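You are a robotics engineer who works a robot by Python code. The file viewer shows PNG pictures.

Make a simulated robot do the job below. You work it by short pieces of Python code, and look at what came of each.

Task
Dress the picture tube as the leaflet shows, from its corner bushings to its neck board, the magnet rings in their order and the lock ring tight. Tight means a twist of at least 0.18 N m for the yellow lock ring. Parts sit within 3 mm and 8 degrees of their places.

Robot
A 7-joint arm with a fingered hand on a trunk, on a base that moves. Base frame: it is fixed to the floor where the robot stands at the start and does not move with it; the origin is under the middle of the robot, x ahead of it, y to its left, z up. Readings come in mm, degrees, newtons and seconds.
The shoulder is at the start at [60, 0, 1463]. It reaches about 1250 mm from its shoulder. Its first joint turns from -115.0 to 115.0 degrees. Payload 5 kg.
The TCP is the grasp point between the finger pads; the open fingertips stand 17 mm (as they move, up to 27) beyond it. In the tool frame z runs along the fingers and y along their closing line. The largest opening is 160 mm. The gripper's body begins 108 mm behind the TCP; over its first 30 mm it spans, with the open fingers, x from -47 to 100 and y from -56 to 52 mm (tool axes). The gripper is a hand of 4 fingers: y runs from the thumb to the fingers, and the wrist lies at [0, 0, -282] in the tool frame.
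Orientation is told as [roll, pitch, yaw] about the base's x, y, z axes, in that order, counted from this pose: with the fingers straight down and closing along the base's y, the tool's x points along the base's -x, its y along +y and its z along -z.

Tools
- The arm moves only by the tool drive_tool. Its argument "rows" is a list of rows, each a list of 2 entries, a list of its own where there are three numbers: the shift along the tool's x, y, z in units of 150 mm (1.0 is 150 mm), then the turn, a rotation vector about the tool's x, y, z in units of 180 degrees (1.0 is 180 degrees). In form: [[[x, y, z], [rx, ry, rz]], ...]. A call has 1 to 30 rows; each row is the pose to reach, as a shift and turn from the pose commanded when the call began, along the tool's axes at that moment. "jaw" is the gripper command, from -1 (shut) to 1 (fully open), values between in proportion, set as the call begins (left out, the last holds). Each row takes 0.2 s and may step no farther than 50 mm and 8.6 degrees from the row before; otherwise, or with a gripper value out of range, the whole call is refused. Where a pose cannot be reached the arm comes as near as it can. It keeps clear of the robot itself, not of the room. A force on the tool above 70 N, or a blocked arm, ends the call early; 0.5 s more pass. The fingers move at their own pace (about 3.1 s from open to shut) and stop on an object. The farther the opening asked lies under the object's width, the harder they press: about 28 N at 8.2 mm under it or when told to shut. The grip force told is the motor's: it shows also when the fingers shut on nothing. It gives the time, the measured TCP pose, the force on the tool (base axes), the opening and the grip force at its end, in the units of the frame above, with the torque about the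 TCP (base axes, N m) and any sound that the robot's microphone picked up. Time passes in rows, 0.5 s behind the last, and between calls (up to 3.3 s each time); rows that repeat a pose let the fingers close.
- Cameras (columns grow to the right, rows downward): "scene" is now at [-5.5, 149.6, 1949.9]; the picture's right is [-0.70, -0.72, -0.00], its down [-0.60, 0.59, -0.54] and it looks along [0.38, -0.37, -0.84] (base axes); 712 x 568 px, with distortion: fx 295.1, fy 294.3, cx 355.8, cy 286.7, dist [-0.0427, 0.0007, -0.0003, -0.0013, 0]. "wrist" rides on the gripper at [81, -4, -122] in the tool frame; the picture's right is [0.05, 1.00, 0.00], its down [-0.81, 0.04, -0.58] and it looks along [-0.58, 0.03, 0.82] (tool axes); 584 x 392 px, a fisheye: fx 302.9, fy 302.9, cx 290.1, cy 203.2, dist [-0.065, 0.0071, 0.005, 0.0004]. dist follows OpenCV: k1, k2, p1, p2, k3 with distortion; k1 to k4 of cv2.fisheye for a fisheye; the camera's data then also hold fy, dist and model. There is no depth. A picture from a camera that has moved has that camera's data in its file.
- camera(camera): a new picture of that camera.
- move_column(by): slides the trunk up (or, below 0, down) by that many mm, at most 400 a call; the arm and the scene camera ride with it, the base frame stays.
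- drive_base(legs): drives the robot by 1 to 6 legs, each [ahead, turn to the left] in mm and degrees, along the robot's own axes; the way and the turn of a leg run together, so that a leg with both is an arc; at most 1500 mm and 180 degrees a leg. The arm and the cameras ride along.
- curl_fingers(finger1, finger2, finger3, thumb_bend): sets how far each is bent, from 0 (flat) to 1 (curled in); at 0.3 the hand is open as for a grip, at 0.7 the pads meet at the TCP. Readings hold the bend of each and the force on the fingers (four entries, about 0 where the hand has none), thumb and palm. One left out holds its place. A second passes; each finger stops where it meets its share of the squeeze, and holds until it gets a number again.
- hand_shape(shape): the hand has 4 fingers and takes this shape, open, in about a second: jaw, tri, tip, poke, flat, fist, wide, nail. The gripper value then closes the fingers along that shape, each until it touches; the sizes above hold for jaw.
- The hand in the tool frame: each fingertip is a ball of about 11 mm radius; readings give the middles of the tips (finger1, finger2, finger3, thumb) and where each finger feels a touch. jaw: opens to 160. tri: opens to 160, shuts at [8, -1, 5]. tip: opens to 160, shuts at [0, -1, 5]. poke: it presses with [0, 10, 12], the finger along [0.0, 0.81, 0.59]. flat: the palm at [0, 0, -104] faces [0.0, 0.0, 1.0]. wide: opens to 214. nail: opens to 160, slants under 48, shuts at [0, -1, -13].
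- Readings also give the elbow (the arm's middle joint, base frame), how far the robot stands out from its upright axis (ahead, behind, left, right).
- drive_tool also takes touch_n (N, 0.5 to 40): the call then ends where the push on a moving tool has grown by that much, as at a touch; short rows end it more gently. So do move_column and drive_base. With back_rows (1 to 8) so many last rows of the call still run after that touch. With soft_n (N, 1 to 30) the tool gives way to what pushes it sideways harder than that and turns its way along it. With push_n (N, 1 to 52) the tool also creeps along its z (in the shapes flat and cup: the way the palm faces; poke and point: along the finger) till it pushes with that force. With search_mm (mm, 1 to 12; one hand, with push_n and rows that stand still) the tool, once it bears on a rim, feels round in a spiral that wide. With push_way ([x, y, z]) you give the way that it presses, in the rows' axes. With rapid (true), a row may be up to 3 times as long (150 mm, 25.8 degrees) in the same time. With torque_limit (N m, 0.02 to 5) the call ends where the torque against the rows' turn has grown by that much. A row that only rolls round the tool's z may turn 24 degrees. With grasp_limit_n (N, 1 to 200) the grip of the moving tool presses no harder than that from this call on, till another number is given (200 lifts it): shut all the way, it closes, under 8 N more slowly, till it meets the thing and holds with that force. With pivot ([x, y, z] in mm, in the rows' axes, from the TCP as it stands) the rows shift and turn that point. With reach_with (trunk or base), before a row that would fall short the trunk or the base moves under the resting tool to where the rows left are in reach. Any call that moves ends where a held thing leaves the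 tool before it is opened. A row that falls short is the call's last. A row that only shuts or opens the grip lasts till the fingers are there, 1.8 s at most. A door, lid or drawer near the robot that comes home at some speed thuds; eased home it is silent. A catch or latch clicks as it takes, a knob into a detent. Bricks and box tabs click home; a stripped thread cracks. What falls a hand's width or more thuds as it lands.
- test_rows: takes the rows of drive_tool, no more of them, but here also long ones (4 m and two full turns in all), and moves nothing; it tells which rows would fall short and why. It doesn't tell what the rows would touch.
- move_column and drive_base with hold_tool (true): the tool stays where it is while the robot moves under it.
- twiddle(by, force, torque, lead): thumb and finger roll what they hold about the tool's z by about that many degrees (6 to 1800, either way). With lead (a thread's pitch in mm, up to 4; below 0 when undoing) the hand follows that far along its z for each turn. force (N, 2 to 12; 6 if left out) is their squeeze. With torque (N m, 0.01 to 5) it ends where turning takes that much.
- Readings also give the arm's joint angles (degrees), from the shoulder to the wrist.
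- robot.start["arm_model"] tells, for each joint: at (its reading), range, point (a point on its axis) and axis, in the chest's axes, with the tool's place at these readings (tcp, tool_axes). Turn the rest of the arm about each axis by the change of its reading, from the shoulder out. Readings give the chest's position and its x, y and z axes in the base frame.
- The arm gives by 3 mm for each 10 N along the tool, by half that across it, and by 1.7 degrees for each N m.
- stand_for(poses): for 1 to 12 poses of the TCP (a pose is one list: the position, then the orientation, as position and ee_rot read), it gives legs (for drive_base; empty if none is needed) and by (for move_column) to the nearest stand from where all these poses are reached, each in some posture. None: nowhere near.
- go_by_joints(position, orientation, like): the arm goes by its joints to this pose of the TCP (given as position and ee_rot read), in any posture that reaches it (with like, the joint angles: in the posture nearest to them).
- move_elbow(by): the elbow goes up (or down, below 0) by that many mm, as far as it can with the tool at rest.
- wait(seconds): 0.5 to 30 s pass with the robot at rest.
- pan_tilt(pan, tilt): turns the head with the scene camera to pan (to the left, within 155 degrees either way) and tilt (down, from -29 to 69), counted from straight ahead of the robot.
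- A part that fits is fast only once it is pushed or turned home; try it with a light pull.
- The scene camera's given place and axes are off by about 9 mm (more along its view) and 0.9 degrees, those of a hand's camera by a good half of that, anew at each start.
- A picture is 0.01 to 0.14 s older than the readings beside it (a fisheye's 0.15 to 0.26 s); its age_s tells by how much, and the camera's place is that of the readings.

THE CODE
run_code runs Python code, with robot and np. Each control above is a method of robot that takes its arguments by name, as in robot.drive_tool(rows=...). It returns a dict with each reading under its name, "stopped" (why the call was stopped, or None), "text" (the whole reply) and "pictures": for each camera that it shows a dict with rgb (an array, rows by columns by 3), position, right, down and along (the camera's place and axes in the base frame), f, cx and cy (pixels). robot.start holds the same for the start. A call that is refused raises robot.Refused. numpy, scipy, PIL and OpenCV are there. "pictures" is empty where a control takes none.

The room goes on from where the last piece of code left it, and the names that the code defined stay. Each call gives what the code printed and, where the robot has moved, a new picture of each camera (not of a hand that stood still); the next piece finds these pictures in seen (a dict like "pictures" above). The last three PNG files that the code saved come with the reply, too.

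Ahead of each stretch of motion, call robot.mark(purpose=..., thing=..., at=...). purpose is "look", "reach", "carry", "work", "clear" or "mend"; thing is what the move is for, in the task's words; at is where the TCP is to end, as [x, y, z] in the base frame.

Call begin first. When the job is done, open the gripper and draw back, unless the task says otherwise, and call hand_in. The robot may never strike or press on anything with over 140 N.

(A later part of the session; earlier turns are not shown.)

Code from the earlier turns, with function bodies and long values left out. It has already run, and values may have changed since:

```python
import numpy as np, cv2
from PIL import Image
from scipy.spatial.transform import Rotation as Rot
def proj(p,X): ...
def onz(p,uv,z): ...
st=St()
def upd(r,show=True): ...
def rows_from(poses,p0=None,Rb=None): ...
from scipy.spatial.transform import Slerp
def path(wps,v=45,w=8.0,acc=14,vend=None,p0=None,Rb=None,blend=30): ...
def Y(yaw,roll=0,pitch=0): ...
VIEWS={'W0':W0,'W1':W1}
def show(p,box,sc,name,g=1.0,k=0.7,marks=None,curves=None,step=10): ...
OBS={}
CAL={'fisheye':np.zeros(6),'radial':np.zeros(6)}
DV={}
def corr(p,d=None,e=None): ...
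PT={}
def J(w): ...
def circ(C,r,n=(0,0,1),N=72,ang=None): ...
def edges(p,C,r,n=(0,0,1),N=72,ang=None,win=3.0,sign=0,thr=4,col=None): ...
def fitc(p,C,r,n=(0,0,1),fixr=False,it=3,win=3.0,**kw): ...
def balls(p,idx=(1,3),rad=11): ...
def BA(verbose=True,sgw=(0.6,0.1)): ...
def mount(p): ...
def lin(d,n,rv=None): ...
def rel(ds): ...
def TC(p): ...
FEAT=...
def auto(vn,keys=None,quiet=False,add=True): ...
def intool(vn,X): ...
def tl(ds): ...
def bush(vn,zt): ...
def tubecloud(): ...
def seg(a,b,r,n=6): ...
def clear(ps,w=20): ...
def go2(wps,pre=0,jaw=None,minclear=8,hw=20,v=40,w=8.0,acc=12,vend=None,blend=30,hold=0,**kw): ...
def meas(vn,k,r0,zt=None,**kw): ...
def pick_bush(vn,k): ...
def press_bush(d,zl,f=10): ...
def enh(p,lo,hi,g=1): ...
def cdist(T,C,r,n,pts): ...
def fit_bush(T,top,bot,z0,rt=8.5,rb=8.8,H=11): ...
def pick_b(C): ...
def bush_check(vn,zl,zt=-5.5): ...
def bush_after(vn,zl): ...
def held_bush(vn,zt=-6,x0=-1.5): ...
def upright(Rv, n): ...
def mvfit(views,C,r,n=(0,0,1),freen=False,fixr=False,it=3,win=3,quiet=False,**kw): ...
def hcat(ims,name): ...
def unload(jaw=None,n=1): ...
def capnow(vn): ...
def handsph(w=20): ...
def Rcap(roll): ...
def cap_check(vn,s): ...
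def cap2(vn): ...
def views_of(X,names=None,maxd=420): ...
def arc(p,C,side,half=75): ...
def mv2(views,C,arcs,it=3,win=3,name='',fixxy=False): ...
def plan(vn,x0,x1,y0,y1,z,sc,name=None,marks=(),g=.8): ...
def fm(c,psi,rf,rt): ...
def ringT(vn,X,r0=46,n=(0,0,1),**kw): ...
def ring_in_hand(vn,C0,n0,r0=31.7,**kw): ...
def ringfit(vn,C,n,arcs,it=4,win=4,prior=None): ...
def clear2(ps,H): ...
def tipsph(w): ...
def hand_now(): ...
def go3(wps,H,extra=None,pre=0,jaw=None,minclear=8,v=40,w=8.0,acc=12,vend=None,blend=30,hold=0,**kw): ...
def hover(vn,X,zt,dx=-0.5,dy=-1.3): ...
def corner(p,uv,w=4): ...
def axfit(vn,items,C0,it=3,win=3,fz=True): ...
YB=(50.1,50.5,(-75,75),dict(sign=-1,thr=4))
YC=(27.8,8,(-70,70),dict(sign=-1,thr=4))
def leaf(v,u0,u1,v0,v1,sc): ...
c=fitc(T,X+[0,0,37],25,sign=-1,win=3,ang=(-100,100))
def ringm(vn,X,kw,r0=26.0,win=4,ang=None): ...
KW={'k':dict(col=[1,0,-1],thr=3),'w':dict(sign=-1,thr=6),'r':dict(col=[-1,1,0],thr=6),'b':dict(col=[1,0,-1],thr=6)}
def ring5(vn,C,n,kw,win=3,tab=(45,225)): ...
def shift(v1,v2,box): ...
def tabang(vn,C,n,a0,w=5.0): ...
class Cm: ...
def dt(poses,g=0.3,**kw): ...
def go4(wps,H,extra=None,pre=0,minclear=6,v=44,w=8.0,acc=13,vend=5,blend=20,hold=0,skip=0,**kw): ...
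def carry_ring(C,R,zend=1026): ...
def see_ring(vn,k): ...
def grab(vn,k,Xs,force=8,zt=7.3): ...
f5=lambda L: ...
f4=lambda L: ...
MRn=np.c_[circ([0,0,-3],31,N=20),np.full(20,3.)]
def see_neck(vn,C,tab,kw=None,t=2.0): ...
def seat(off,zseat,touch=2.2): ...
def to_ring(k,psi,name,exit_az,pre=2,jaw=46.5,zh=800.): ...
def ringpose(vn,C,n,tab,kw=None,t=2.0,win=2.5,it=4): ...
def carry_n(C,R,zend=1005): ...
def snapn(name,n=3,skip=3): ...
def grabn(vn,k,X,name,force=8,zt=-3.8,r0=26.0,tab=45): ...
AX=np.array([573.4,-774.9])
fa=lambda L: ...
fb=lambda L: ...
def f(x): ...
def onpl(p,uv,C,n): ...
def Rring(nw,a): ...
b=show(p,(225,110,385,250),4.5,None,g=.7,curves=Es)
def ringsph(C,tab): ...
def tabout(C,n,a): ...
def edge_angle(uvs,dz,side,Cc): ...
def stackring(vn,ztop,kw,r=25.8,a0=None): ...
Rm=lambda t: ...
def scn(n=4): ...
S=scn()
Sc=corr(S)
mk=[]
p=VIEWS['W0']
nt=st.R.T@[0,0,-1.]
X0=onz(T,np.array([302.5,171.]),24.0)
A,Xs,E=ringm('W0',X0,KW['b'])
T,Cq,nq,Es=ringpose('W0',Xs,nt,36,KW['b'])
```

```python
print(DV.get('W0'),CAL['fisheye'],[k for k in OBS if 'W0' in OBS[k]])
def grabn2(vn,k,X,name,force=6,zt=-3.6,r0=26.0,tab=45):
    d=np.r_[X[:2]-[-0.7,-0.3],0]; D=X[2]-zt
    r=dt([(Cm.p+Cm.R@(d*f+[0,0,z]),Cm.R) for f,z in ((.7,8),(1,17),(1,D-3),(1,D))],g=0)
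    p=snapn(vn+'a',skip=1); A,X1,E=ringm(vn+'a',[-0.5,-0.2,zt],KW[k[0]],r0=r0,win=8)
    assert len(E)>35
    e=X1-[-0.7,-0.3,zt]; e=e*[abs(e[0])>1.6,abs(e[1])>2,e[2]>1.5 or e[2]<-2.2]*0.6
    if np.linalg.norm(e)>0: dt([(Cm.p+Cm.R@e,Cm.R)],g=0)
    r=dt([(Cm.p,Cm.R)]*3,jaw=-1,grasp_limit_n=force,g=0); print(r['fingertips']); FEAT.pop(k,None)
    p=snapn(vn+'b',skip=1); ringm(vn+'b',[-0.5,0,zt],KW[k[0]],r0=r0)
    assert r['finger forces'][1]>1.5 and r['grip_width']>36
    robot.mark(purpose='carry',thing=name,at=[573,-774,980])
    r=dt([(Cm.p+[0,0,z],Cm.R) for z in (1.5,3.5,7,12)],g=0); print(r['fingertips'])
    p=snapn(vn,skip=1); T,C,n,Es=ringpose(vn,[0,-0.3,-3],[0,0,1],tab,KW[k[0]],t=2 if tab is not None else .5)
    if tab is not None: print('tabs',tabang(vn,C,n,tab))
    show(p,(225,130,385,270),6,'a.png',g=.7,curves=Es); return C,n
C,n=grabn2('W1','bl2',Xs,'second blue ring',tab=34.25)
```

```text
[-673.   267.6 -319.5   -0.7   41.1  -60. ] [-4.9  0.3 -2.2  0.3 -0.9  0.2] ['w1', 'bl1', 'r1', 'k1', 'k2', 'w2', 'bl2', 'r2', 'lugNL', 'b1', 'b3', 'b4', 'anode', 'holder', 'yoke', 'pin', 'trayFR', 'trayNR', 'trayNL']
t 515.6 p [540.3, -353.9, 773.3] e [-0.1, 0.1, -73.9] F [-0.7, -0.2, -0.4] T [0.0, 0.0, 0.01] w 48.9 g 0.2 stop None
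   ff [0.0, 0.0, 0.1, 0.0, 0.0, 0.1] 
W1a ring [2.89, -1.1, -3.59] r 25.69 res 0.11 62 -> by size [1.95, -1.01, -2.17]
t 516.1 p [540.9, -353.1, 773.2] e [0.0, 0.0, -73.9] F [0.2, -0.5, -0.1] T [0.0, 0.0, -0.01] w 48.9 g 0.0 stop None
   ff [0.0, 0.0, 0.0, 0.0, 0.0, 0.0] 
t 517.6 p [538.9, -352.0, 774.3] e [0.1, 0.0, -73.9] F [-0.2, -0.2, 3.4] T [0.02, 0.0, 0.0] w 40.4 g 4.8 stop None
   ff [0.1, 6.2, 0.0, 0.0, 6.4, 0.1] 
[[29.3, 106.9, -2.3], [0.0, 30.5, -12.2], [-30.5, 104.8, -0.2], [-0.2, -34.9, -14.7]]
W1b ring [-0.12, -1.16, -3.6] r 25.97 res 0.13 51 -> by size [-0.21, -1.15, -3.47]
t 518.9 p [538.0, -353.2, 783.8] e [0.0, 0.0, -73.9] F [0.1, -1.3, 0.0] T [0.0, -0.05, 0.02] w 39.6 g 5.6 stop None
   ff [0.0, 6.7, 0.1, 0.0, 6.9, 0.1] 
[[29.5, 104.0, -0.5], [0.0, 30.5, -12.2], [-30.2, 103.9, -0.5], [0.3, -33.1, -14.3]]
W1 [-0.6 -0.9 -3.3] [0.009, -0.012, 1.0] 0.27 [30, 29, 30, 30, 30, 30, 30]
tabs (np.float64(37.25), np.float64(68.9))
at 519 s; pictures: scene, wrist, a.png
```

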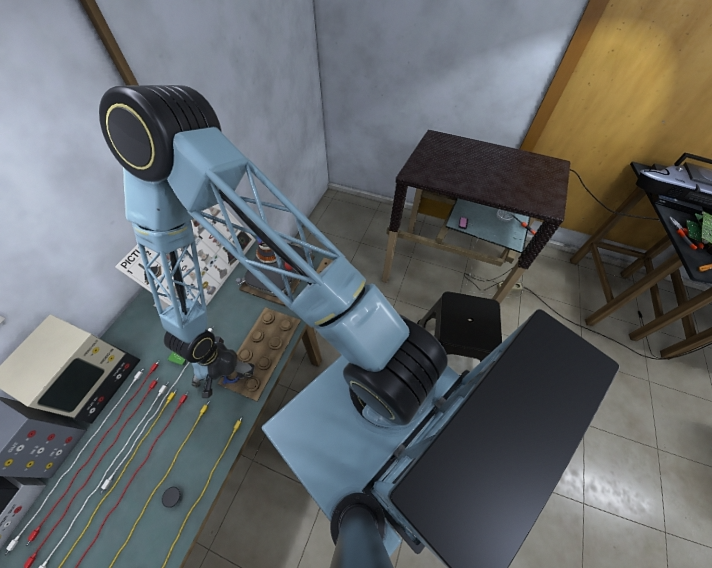

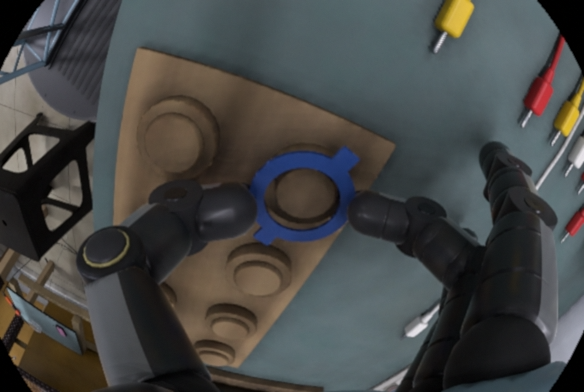

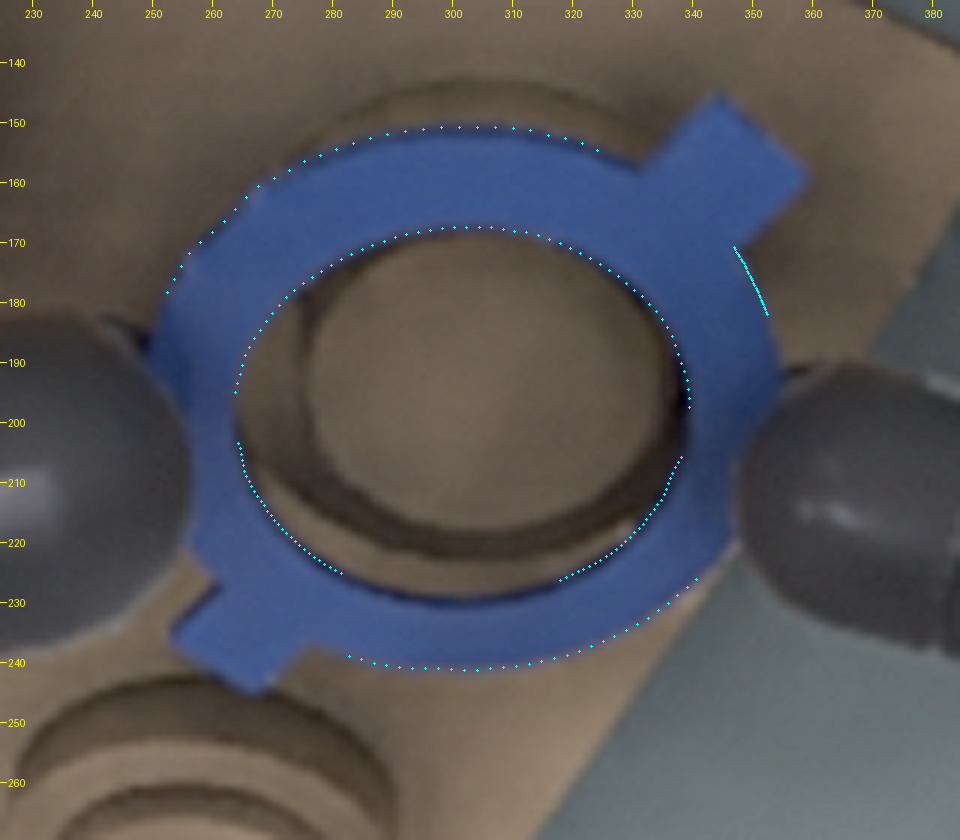

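```python
old=CAL['fisheye'].copy()
for v in ['R8','R9','T0','T1','T2','T3','U0','U1','U2','U3','W0','W1']:
    print(v,[k for k in OBS if v in OBS[k]],np.round(DV.get(v,np.zeros(6)),1))
for k in OBS:
    for v in ('W0','W1'): OBS[k].pop(v,None)
DV.pop('W0',None); DV.pop('W1',None)
BA(False); print(old.round(2).tolist(),CAL['fisheye'].round(2).tolist())
print(sorted(VIEWS.keys()))
```

```text
R8 [] [0. 0. 0. 0. 0. 0.]
R9 [] [0. 0. 0. 0. 0. 0.]
T0 ['bl1', 'w2', 'bl2'] [-0.7 -0.1  1.7 -0.  -0.1  0. ]
T1 [] [0. 0. 0. 0. 0. 0.]
T2 [] [0. 0. 0. 0. 0. 0.]
T3 [] [0. 0. 0. 0. 0. 0.]
U0 ['bl1', 'h1', 'h2', 'h3', 'h4'] [-0.5 -0.7 -0.1  0.   0.  -0.1]
U1 [] [0. 0. 0. 0. 0. 0.]
U2 [] [0. 0. 0. 0. 0. 0.]
U3 [] [0. 0. 0. 0. 0. 0.]
W0 ['w1', 'bl1', 'r1', 'k1', 'k2', 'w2', 'bl2', 'r2', 'lugNL', 'b1', 'b3', 'b4', 'anode', 'holder', 'yoke', 'pin', 'trayFR', 'trayNR', 'trayNL'] [-673.   267.6 -319.5   -0.7   41.1  -60. ]
W1 [] [0. 0. 0. 0. 0. 0.]
[-4.85, 0.31, -2.17, 0.28, -0.86, 0.2] [-4.78, 0.33, -2.29, 0.29, -0.86, 0.19]
['A0', 'A1', 'B0', 'B1', 'B10', 'B2', 'B3', 'B4', 'B5', 'B6', 'B7', 'B8', 'B9', 'C0', 'C1', 'C10', 'C11', 'C12', 'C13', 'C14', 'C15', 'C16', 'C2', 'C3', 'C4', 'C5', 'C6', 'C7', 'C8', 'C9', 'D0', 'D1', 'D2', 'D3', 'D4', 'D5', 'D6', 'D7', 'E0', 'E1', 'E2', 'E3', 'E4', 'F0', 'F1', 'F2', 'F3', 'F4', 'F5', 'G0', 'G1', 'G2', 'G3', 'G4', 'G5', 'G6', 'G7', 'H0', 'H1', 'H10', 'H11', 'H12', 'H13', 'H14', 'H15', 'H16', 'H17', 'H2', 'H3', 'H4', 'H5', 'H6', 'H7', 'H8', 'H9', 'I0', 'I1', 'I10', 'I11', 'I12', 'I2', 'I3', 'I4', 'I5', 'I6', 'I7', 'I8', 'I9', 'J0', 'J1', 'J10', 'J11', 'J12', 'J2', 'J3', 'J4', 'J5', 'J6', 'J7', 'J8', 'J9', 'K0', 'K1', 'K2', 'K3', 'K4', 'K5', 'K6', 'K7', 'L0', 'L1', 'L2', 'L3', 'L4', 'L5', 'L6', 'L7', 'L8', 'M0', 'M1', 'M2', 'M3', 'M4', 'M5', 'M6', 'M7',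 'M8', 'N0', 'N1', 'N10', 'N2', 'N3', 'N4', 'N5', 'N6', 'N7', 'N8', 'N9', 'O0', 'O1', 'O1a', 'O2', 'O3', 'O4', 'O5', 'P0', 'P1', 'P1a', 'P1b', 'P2', 'P3', 'Q0', 'Q1', 'Q1a', 'Q1b', 'Q2', 'Q3', 'Q4', 'Q5', 'R0', 'R1', 'R2', 'R3', 'R4', 'R5', 'R6', 'R7', 'R8', 'R9', 'S0', 'S1', 'S2', 'S3', 'S4', 'S5', 'T0', 'T1', 'T1a', 'T1b', 'T2', 'T3', 'U0', 'U1', 'U1a', 'U1b', 'U2', 'U3', 'W0', 'W1', 'W1a', 'W1b']
at 519 s; pictures: none, as the robot has not moved
```

```python
R=Y(303.7); xy=AX-(R@C)[:2]; p0=Cm.p; u=(p0[:2]-xy); u/=np.linalg.norm(u)
wps=[(p0+[0,0,32],Cm.R),(np.r_[xy+u*105,1020],R),(np.r_[xy+u*26,1046],R),(np.r_[xy,1040],R),(np.r_[xy,1005],R)]
r=go4(wps,hand_now(),MRn,v=40,acc=8,vend=5,blend=13,skip=3); print(r['joint angles'],r['fingertips'])
C2,n2,off=see_neck('W2',C,37.25,KW['b'],t=2)
```

```text
rows 19 clear (np.float64(24.7), 31, [0.0, -33.0, -14.0, 13.0]) (np.float64(17.7), 14, [-25.0, -18.0, -3.0, 3.0])
t 523.0 p [572.9, -774.1, 1004.0] e [-0.2, 0.1, -56.3] F [-0.3, 0.8, 0.3] T [-0.02, 0.02, 0.01] w 39.5 g 4.7 stop None
   ff [0.1, 7.2, 0.0, 0.1, 6.2, 0.0] 
[47.9, 47.8, 55.6, 105.6, -48.8, 54.5, -33.3] [[29.5, 104.0, -0.5], [0.0, 30.5, -12.2], [-30.2, 103.9, -0.5], [0.3, -33.1, -14.3]]
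W2 [-0.6 -0.9 -3.2] [0.009, -0.036, 1.0] 0.21 [30, 30, 30, 29, 30, 6, 26]
W2 axis [-1.61, -0.17, 66.04] res 0.16 [40, 34]
axis at ring [-1.5 -0.4 -3.2] offset [-0.87, 0.44, 0.0] tabs (np.float64(39.0), np.float64(84.7)) axis in readings [ 573.4 -775.6 1007.2]
at 523 s; pictures: scene, wrist, a.png
```

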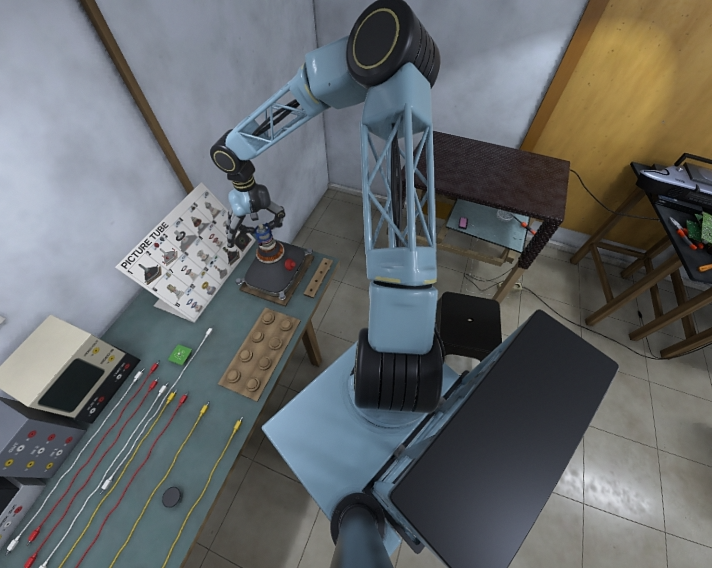

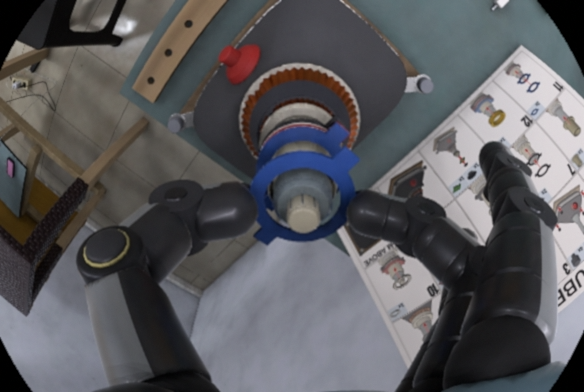

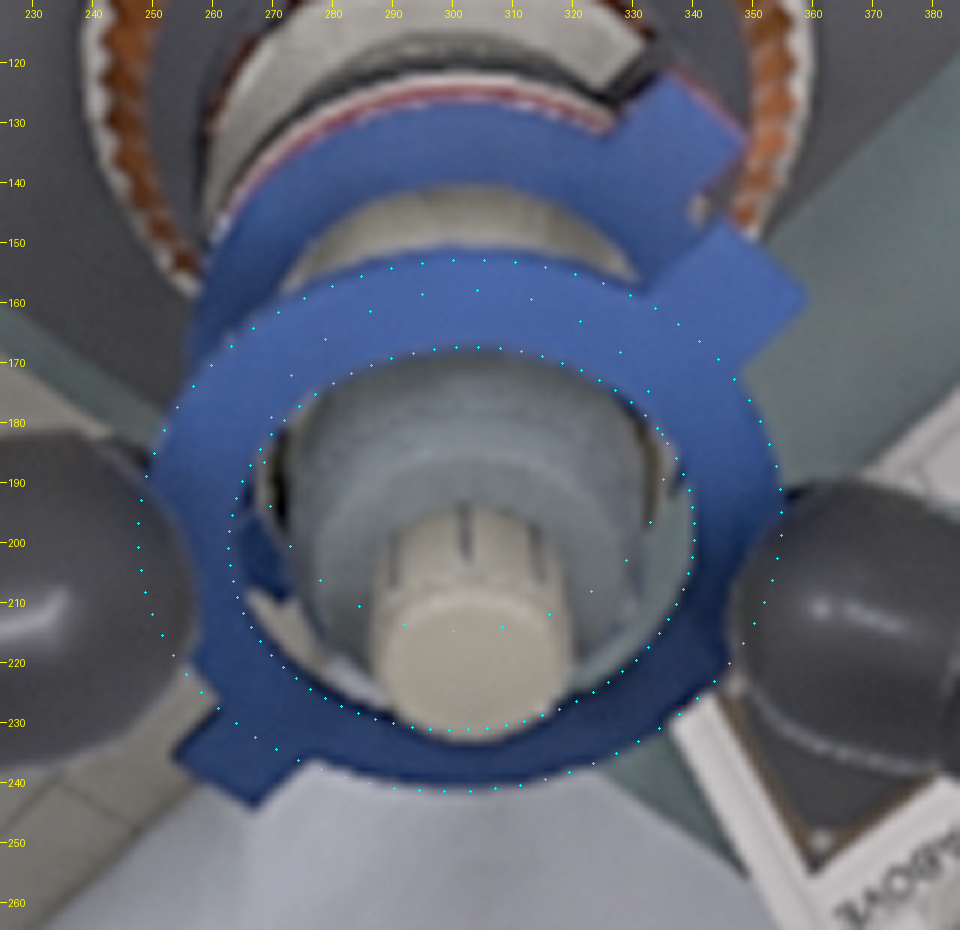

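```python
for vn in ('T2','U2','W2'):
    p=VIEWS[vn]; tp,tR=p['tp'],p['tR']; nt=tR.T@[0,0,-1.]; T=TC(p)
    Ca,Es=axfit(vn,[YB,YC],[*(tR.T@np.r_[AX-tp[:2],942-tp[2]])[:2],tp[2]-941.5],fz=False)
    Cp,Es=axfit(vn,[(6.3,0,(110,250),dict(thr=3)),(7.9,1.7,(60,130),dict(thr=3)),(7.9,1.7,(230,300),dict(thr=3))],Ca-nt*82.5,fz=False)
    print('  yoke->ring level',(Ca-nt*(Ca[2]+3)).round(2).tolist(),'pin->',(Cp-nt*(Cp[2]+3)).round(2).tolist())
```

```text
T2 axis [-1.21, -1.82, 62.3] res 0.19 [40, 38]
T2 axis [-1.66, -1.32, -20.2] res 0.44 [25, 25, 36]
  yoke->ring level [-1.21, -1.93, -3.0] pin-> [-1.66, -1.29, -3.0]
U2 axis [-0.39, -1.35, 62.7] res 0.19 [40, 40]
U2 axis [-1.12, -1.88, -19.8] res 0.29 [40, 40, 26]
  yoke->ring level [-0.16, -1.46, -3.0] pin-> [-1.18, -1.85, -3.0]
W2 axis [-0.91, -0.32, 62.5] res 0.36 [40, 34]
W2 axis [-8.49, 0.3, -9.35] res 0.19 [40, 40, 29]
  yoke->ring level [-0.8, -0.55, -3.0] pin-> [-8.5, 0.33, -3.0]
at 523 s; pictures: none, as the robot has not moved
```

```python
r=seat([-0.3,0.2],979.0)
p=snapn('W3',skip=1); show(p,(225,110,385,265),6,'a.png',g=.7); print(r['fingertips'])
```

```text
t 525.5 p [574.1, -773.4, 980.2] e [-0.1, 0.0, -56.3] F [0.5, 0.8, -0.5] T [-0.04, -0.01, 0.02] w 36.0 g 5.0 stop stopped in row 10: the force on the tool changed by as much as was asked; the commanded pose now lies on the row's line, as far along as the tool got
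   ff [0.0, 7.3, 0.0, 0.0, 5.4, 0.0] 
[[29.5, 104.0, -0.5], [-0.2, 27.3, -10.5], [-30.2, 103.9, -0.5], [-0.4, -31.9, -13.3]]
at 525 s; pictures: scene, wrist, a.png
```

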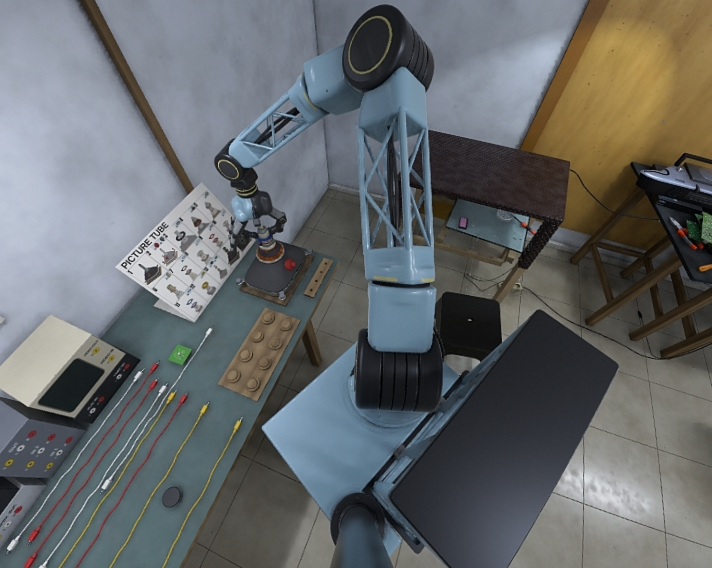

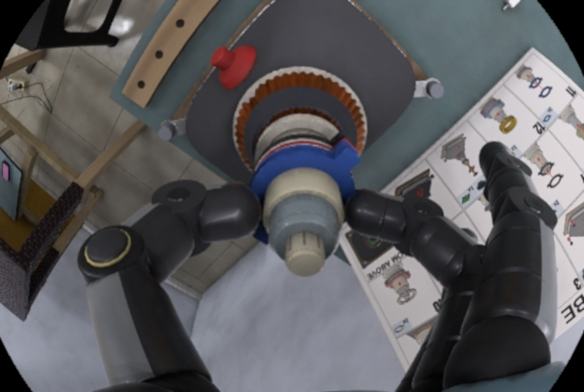

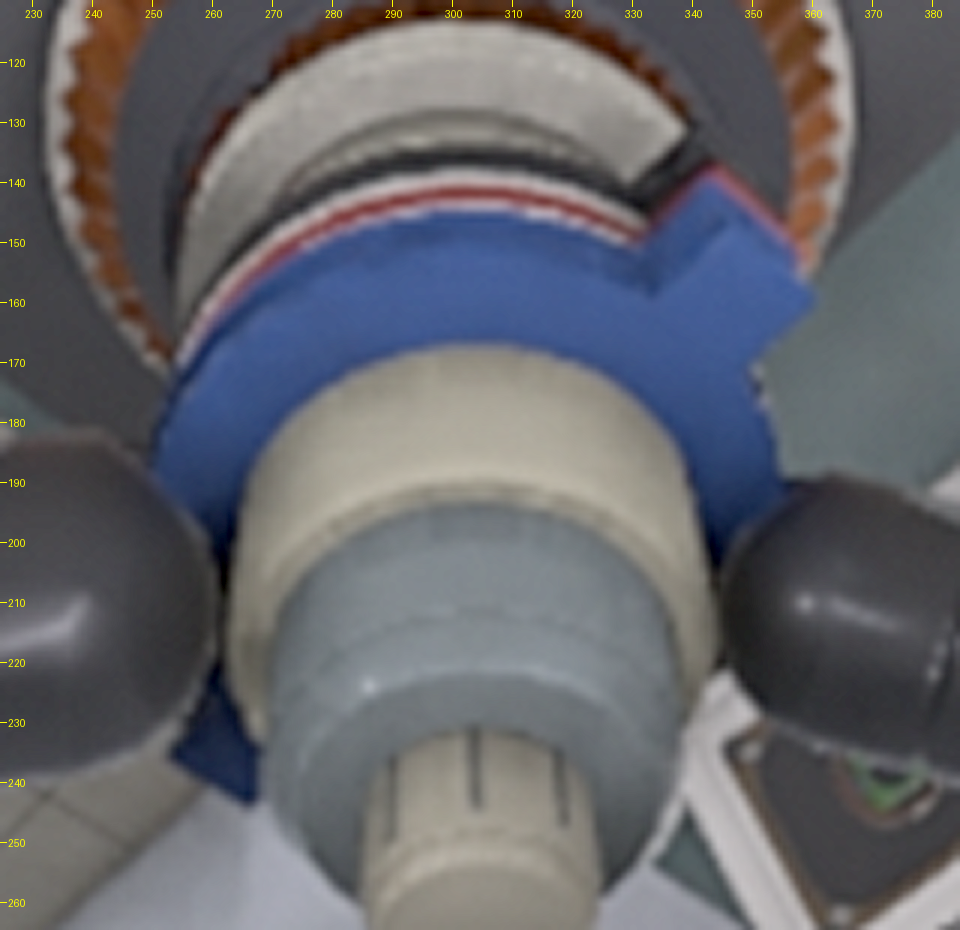

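```python
S0=robot.start['pictures']['scene']; S0c=corr(S0)
uv=proj(S0c,[525,190,770]); print(uv, S0['position'])
I1=show(S0,(uv[0]-45,uv[1]-45,uv[0]+45,uv[1]+45),8,None,g=.8)
I2=show(VIEWS['U3'],(470,0,570,90),8,None,g=.8); I3=show(VIEWS['T3'],(450,10,560,100),8,None,g=.8)
I=Image.new('RGB',(720+880,720)); I.paste(I1,(0,0)); I.paste(I3,(720,0)); I.save('a.png')
plan(S0c,380,760,-80,420,765,2,'b.png')
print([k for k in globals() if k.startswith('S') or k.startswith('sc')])
```

```text
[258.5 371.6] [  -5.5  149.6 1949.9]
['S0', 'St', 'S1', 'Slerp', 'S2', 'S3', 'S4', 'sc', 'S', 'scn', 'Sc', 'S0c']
at 525 s; pictures: a.png, b.png
```

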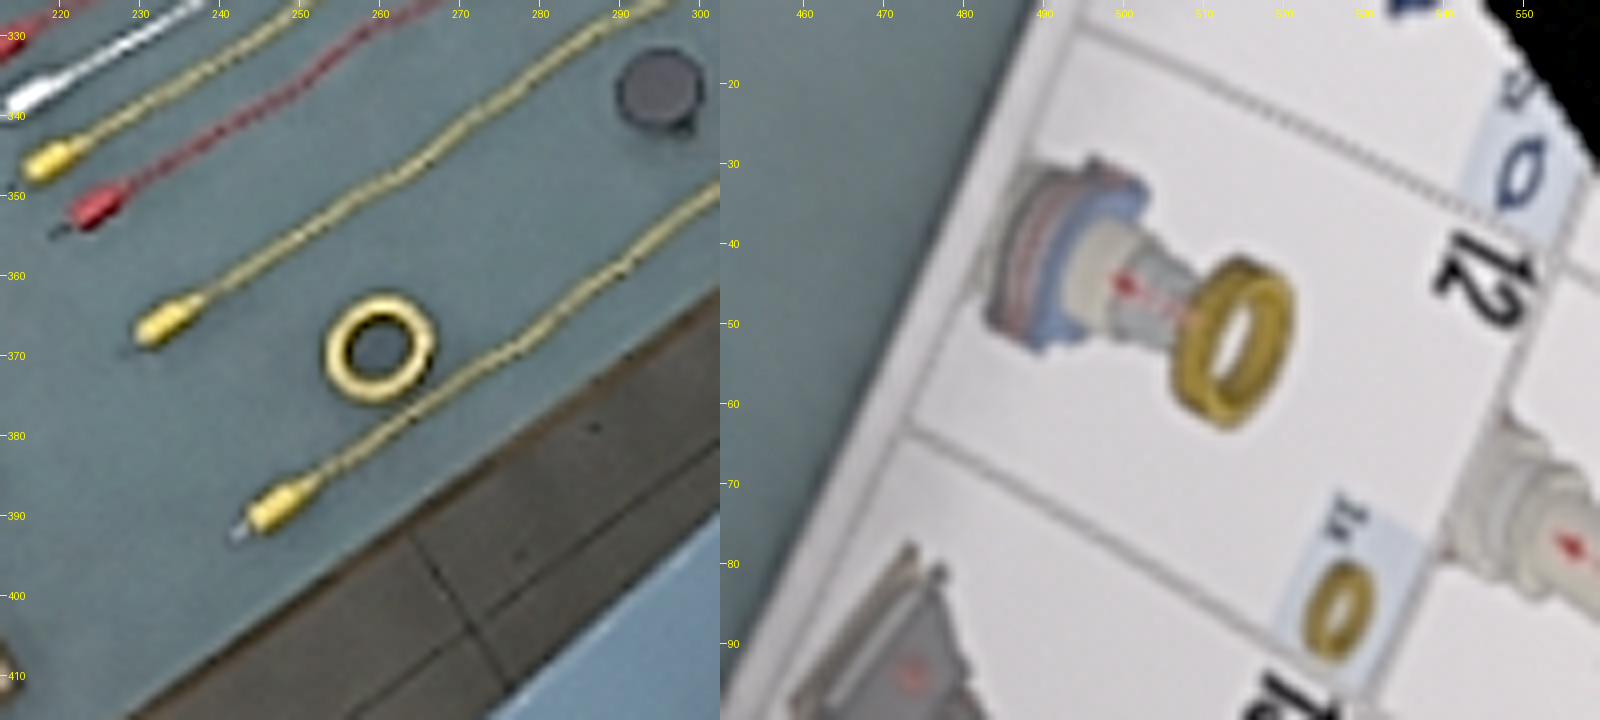

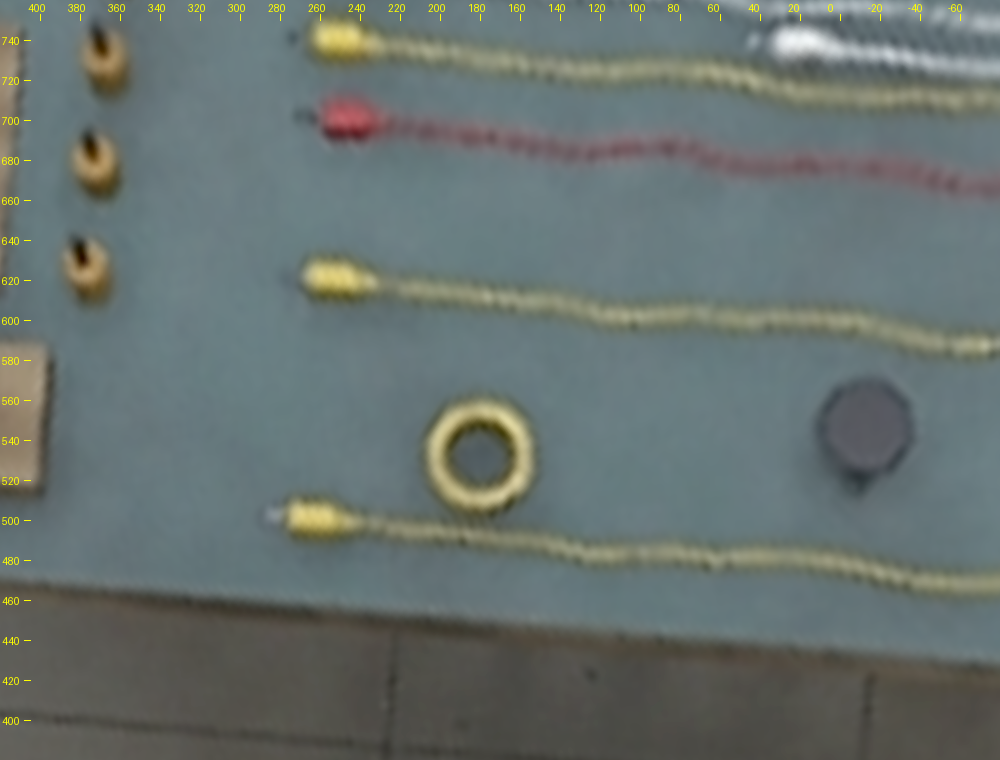

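```python
robot.mark(purpose='clear',thing='second blue ring',at=[574,-773,980])
r=upd(robot.hand_shape(shape='tip')); print(r['fingertips'])
Cm.p=st.p.copy(); Cm.R=st.R.copy()
p=snapn('W4',skip=1)
T,C,nt,a=stackring('W4',981.5,KW['b']); print(tabang('W4',C,nt,a))
Cz,Es=axfit('W4',[(25.8,0,(-110,-60),KW['b']),(25.8,0,(65,110),KW['b']),(17.3,0,(-50,50),dict(thr=5))],C,fz=True); print(st.p+st.R@Cz)
show(p,(230,110,390,265),6,'a.png',g=.7,curves=[proj(T,circ(C,25.8,nt)),proj(T,tabout(C,nt,a))])
tg=np.array([531,180,830.])
print(robot.test_rows(rows=rows_from([(st.p+[-25,90,20],st.R),(np.array([540,-300,960.]),Y(320)),(np.array([535,60,900.]),Y(340)),(tg,Y(340)),(tg-[0,0,52],Y(340))]))['text'])
```

```text
t 526.4 p [573.9, -773.0, 980.2] e [-0.2, 0.0, -56.3] F [-0.5, -0.2, 0.3] T [0.0, -0.03, 0.01] w 157.6 g 0.2 stop None
[[30.1, 124.7, -16.1], [0.0, 85.8, 6.9], [-30.1, 124.9, -14.6], [0.2, -89.2, 5.3]]
W4 axis [0.09, -0.32, 37.35] res 0.17 [40, 35]
W4 axis [0.24, -0.77, -3.04] res 0.16 [40, 26, 0, 0, 0, 0, 40, 40, 40]
top [ 573.1 -773.2  983.2] axis [ 573.5 -773.2  942.8]
(np.float64(40.94999999999999), np.float64(82.8))
W4 axis [1.47, -0.81, -3.04] res 0.25 [40, 40, 40]
[ 572.4 -772.2  983.2]
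every row is in reach
fingertips at the last pose, as now bent (base frame): [[546.0, 307.0, 795.0], [561.0, 260.0, 773.0], [602.0, 287.0, 796.0], [501.0, 96.0, 775.0]]
at 526 s; pictures: scene, wrist, a.png
```

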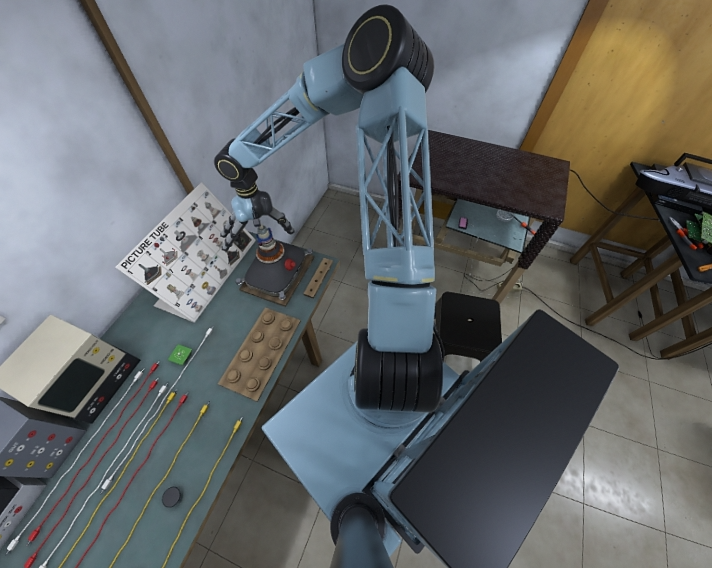

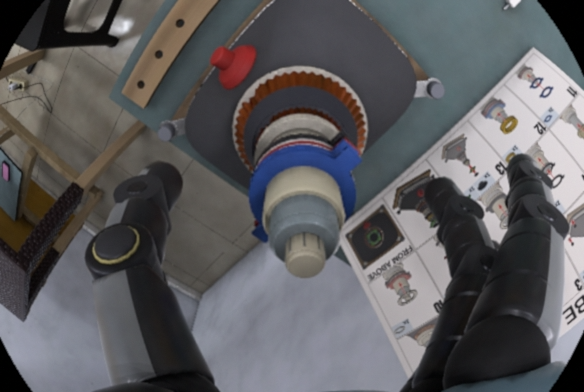

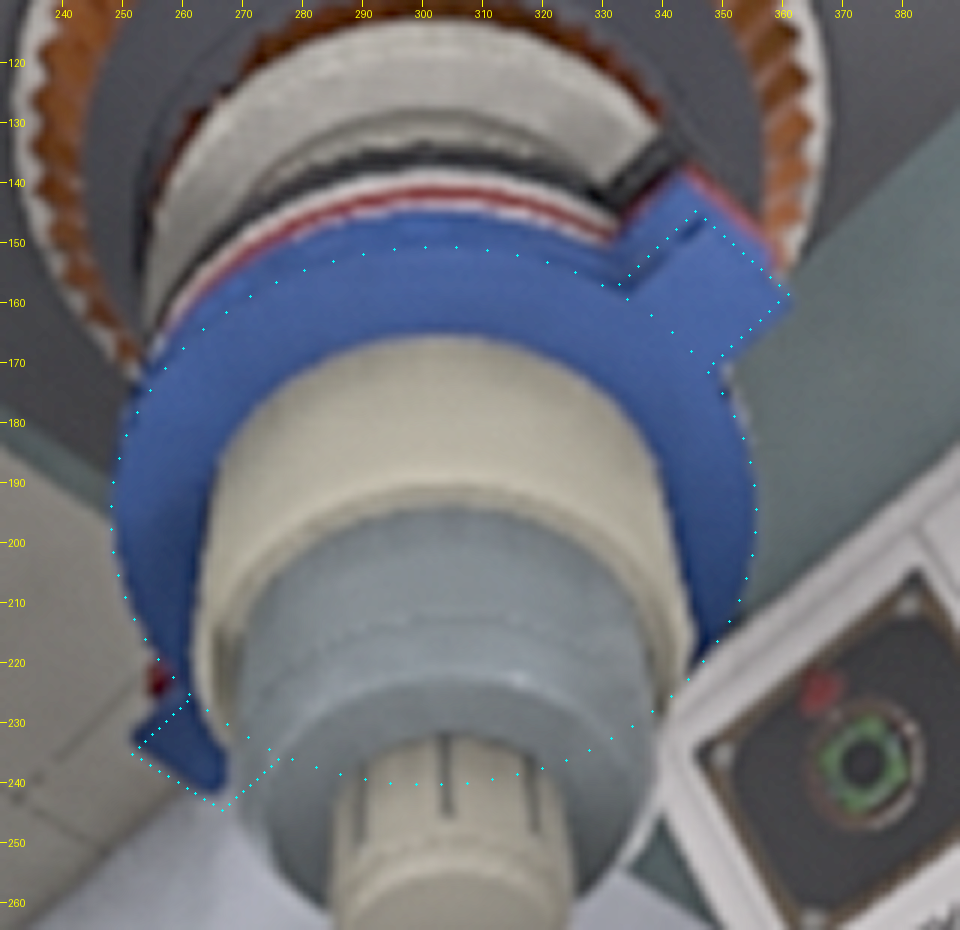

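```python
robot.mark(purpose='reach',thing='yellow lock ring',at=[531,180,778])
p0=Cm.p; R=Y(340); tgt=np.array([530.5,180,822.]); e=np.array([np.cos(np.radians(112)),np.sin(np.radians(112)),0])
sl=Slerp([0,1],Rot.from_matrix([Cm.R,R])); Rm=lambda t:sl(t).as_matrix()
ps=path([(p0+e*85+[0,0,6],Rm(.03)),(np.array([535,90,890.]),Rm(.95)),(tgt+[0,-6,22],R),(tgt,R)],v=48,acc=12,vend=6,blend=25,p0=Cm.p,Rb=Cm.R)
cs=[]
for i,q in enumerate(ps):
    w=max(74,160-52*.2*(i+2)); cs.append(min(float(clear2([q],tipsph(w))[0]),float(clear2([q],tipsph(min(160,w+35)))[0])))
print(len(ps),cs); assert min(cs)>8
r=dt(ps,jaw=J(74)); print(r['joint angles'],r['fingertips'])
p=snapn('X0'); show(p,(240,80,370,190),7,'a.png',g=.8)
```

```text
25 [40.3, 37.6, 48.5, 71.7, 103.3, 134.5, 144.4, 165.4, 193.6, 214.3, 220.3, 227.0, 233.8, 240.7, 247.7, 255.1, 268.5, 289.5, 313.1, 325.0, 340.5, 356.8, 368.1, 373.0, 373.8]
t 531.9 p [530.8, 177.1, 824.0] e [0.2, 0.1, -20.2] F [0.5, 0.2, -0.4] T [-0.01, 0.04, 0.02] w 74.5 g 0.0 stop None
   ff [0.1, 0.0, 0.0, 0.0, 0.0, 0.0] 
[-47.5, 67.9, 49.6, 92.6, -63.7, 51.7, 22.9] [[29.7, 120.2, -10.2], [0.7, 47.1, 5.6], [-29.9, 121.9, -11.2], [-0.4, -49.5, 4.1]]
at 532 s; pictures: scene, wrist, a.png
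```

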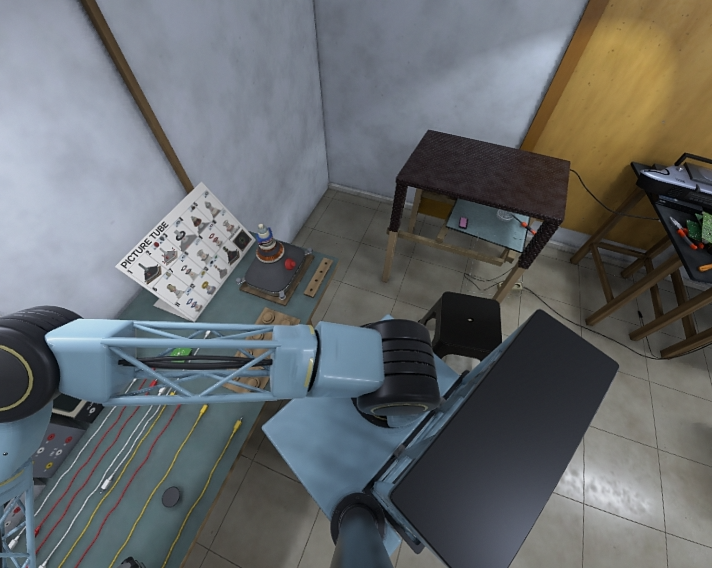

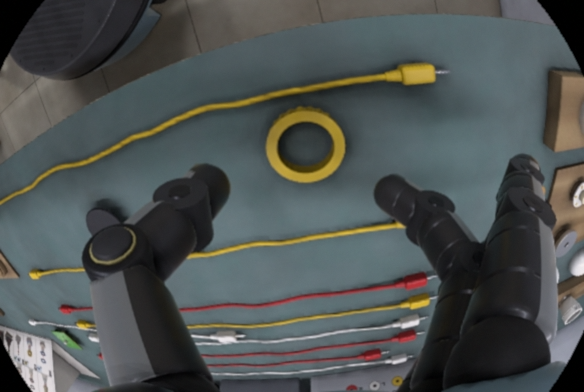

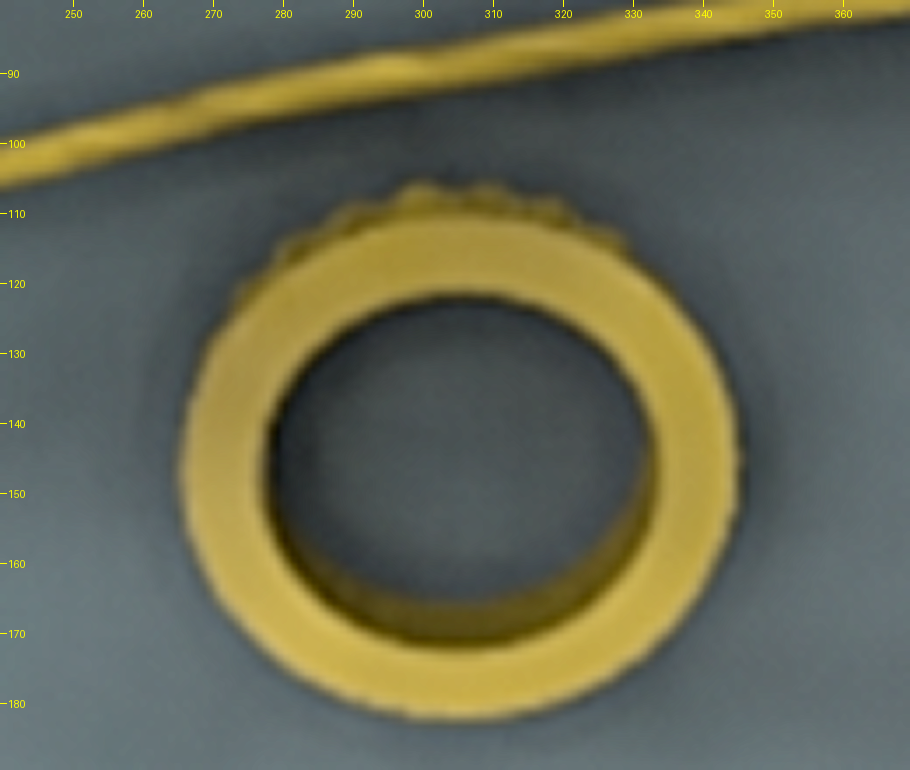

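```python
vn='X0'; p=VIEWS[vn]; T=TC(p); nt=p['tR'].T@[0,0,-1.]
zb=st.p[2]-760.5
KY=dict(col=[-1,-.5,1.5],thr=6)
X=onz(T,np.array([305.3,147.]),zb-12)
for h in (10,12,14,16):
    X=onz(T,np.array([305.3,147.]),zb-h)
    a=fitc(T,X,26,n=nt,win=6,ang=(50,310),**KY); b=fitc(T,a[0],18.3,n=nt,win=4,sign=1,thr=5)
    c=fitc(T,a[0]+nt*h,b[1],n=nt,win=3,ang=(130,230),fixr=True,col=[1,.5,-1.5],thr=4)
    print(h,'outer',a[0].round(2),round(a[1],2),round(a[2],2),'inner',b[0].round(2),round(b[1],2),round(b[2],2),'bottom',c[0].round(2),round(c[2],2))
show(p,(250,95,360,190),8,'a.png',g=.8,curves=[a[3],b[3],c[3]])
show(p,(70,180,150,250),10,'b.png',g=.6)
```

```text
10 outer [ 1.9  2.6 53.5] 25.31 0.05 inner [ 1.9  2.6 53.5] 18.2 0.04 bottom [ 1.9  2.5 63.5] 0.06
12 outer [ 2.8  2.4 51.5] 25.02 0.05 inner [ 2.8  2.5 51.5] 18.0 0.04 bottom [ 1.6  2.5 63.5] 0.07
14 outer [ 3.7  2.3 49.5] 24.73 0.05 inner [ 3.7  2.3 49.5] 17.79 0.04 bottom [ 1.4  2.5 63.5] 0.09
Traceback (most recent call last):
  File "code254", line 9, in <module>
    c=fitc(T,a[0]+nt*h,b[1],n=nt,win=3,ang=(130,230),fixr=True,col=[1,.5,-1.5],thr=4)
  File "code18", line 33, in fitc
    E=edges(p,C,r,n,win=win if k==0 else min(win,2.0),**kw); d=ray(p,E); o=p['position']
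                                                               ~~~^^^^^
  File "code2", line 12, in ray
    n=n.reshape(-1,2); d=np.c_[n,np.ones(len(n))]@camR(p).T
      ^^^^^^^^^
AttributeError: 'NoneType' object has no attribute 'reshape'
at 532 s; pictures: none, as the robot has not moved
```

```python
Xl=np.array([1.9,2.6,53.5]); PL=st.p+st.R@Xl; print(PL)
pc=corr(VIEWS['X0'])
mk=[]
for psi in (344,):
    R=Y(psi)
    for t in ([30,124,0],[-30,124,0],[30,104,0],[-30,104,0],[0,-60,0],[0,55,0]):
        q=PL+R@np.array(t); mk.append((q[0],q[1],11.5))
plan(pc,440,700,-80,360,766,2.2,'a.png',marks=mk)
d=PL-onz(S0c,np.array([259.9,369.]),770.5); print(d)
plan(S0c,440,700,-80,360,766,2.2,'b.png',marks=[(x-d[0],y-d[1],r_) for x,y,r_ in mk])
```

```text
[529.9 180.4 770.5]
[0.  0.5 0. ]
at 532 s; pictures: a.png, b.png
```

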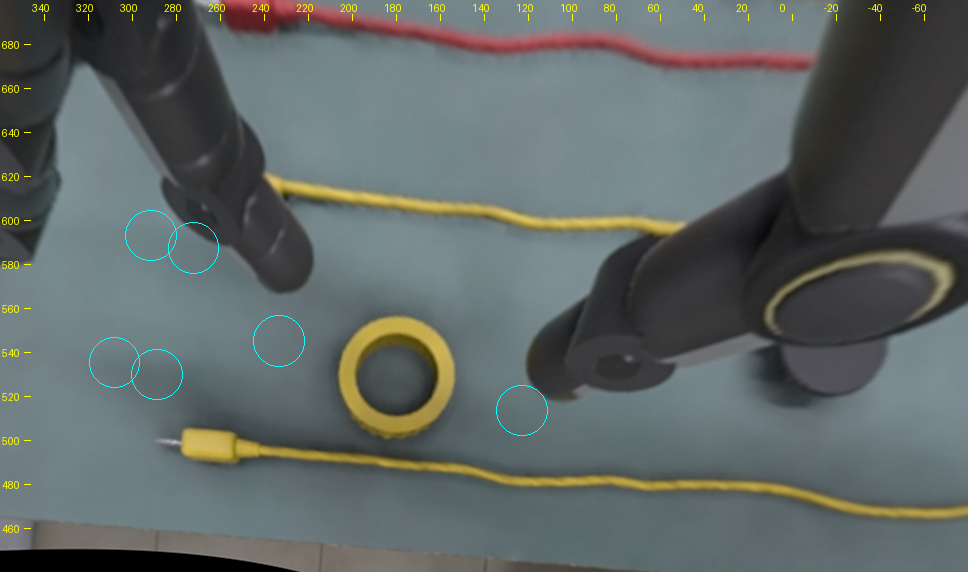

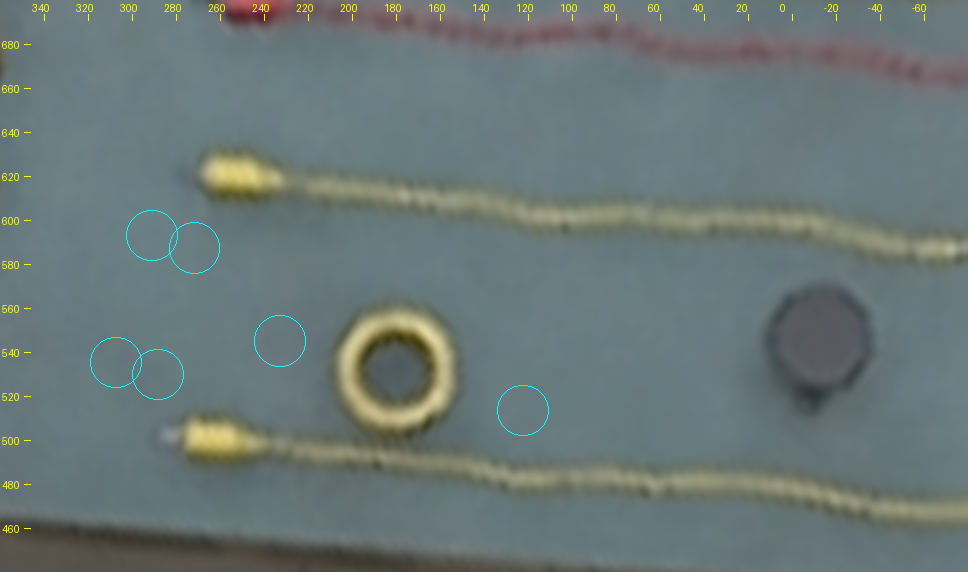

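```python
robot.mark(purpose='reach',thing='yellow lock ring',at=[530,180.5,767])
r=upd(robot.hand_shape(shape='nail'))
Cm.p=st.p.copy(); Cm.R=st.R.copy()
R=Y(344); tg=PL-R@np.array([-0.7,-0.3,11.]); sl=Slerp([0,1],Rot.from_matrix([Cm.R,R]))
fs=[.08,.2,.33,.46,.58,.69,.79,.87,.94,.98,1]
ps=[(Cm.p+(tg-Cm.p)*[min(1,f*1.5),min(1,f*1.5),f],sl(min(1,f*1.5)).as_matrix()) for f in fs]
r=dt(ps,jaw=J(46),g=0); print(r['fingertips'])
def lockm(vn,X):
    p=VIEWS[vn]; T=TC(p); nt=p['tR'].T@[0,0,-1.]
    b=fitc(T,X,18.2,n=nt,win=7,col=[1,.5,-1.5],thr=6,ang=(-85,85)) if 0 else None
    C,Es=axfit(vn,[(25.3,0,(120,240),KY),(25.3,0,(42,70),KY),(25.3,0,(290,318),KY),(18.2,0,(-90,90),dict(sign=1,thr=5)),(18.2,0,(90,270),dict(sign=1,thr=4))],X,it=4,win=6)
    return T,C,Es
p=snapn('X1',skip=1); T,C,Es=lockm('X1',np.array([-0.7,-0.3,11.])); show(p,(225,120,385,260),6,'a.png',g=.7,curves=Es)
```

```text
t 532.8 p [531.1, 177.5, 824.3] e [0.3, 0.1, -20.2] F [-0.9, 0.9, 0.4] T [-0.04, -0.01, 0.01] w 159.0 g 0.0 stop None
t 535.5 p [529.2, 182.4, 780.1] e [-0.3, 0.0, -16.2] F [-0.1, 0.2, 0.0] T [-0.03, 0.02, -0.01] w 48.3 g 0.0 stop None
   ff [0.1, 0.1, 0.1, 0.0, 0.0, 0.0] 
[[30.8, 122.2, -13.2], [0.6, 33.5, -12.1], [-30.1, 119.9, -11.3], [-0.3, -36.3, -12.2]]
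X1 axis [-0.28, -2.04, 9.81] res 0.14 [40, 38, 24, 40, 40]
at 535 s; pictures: scene, wrist, a.png
```

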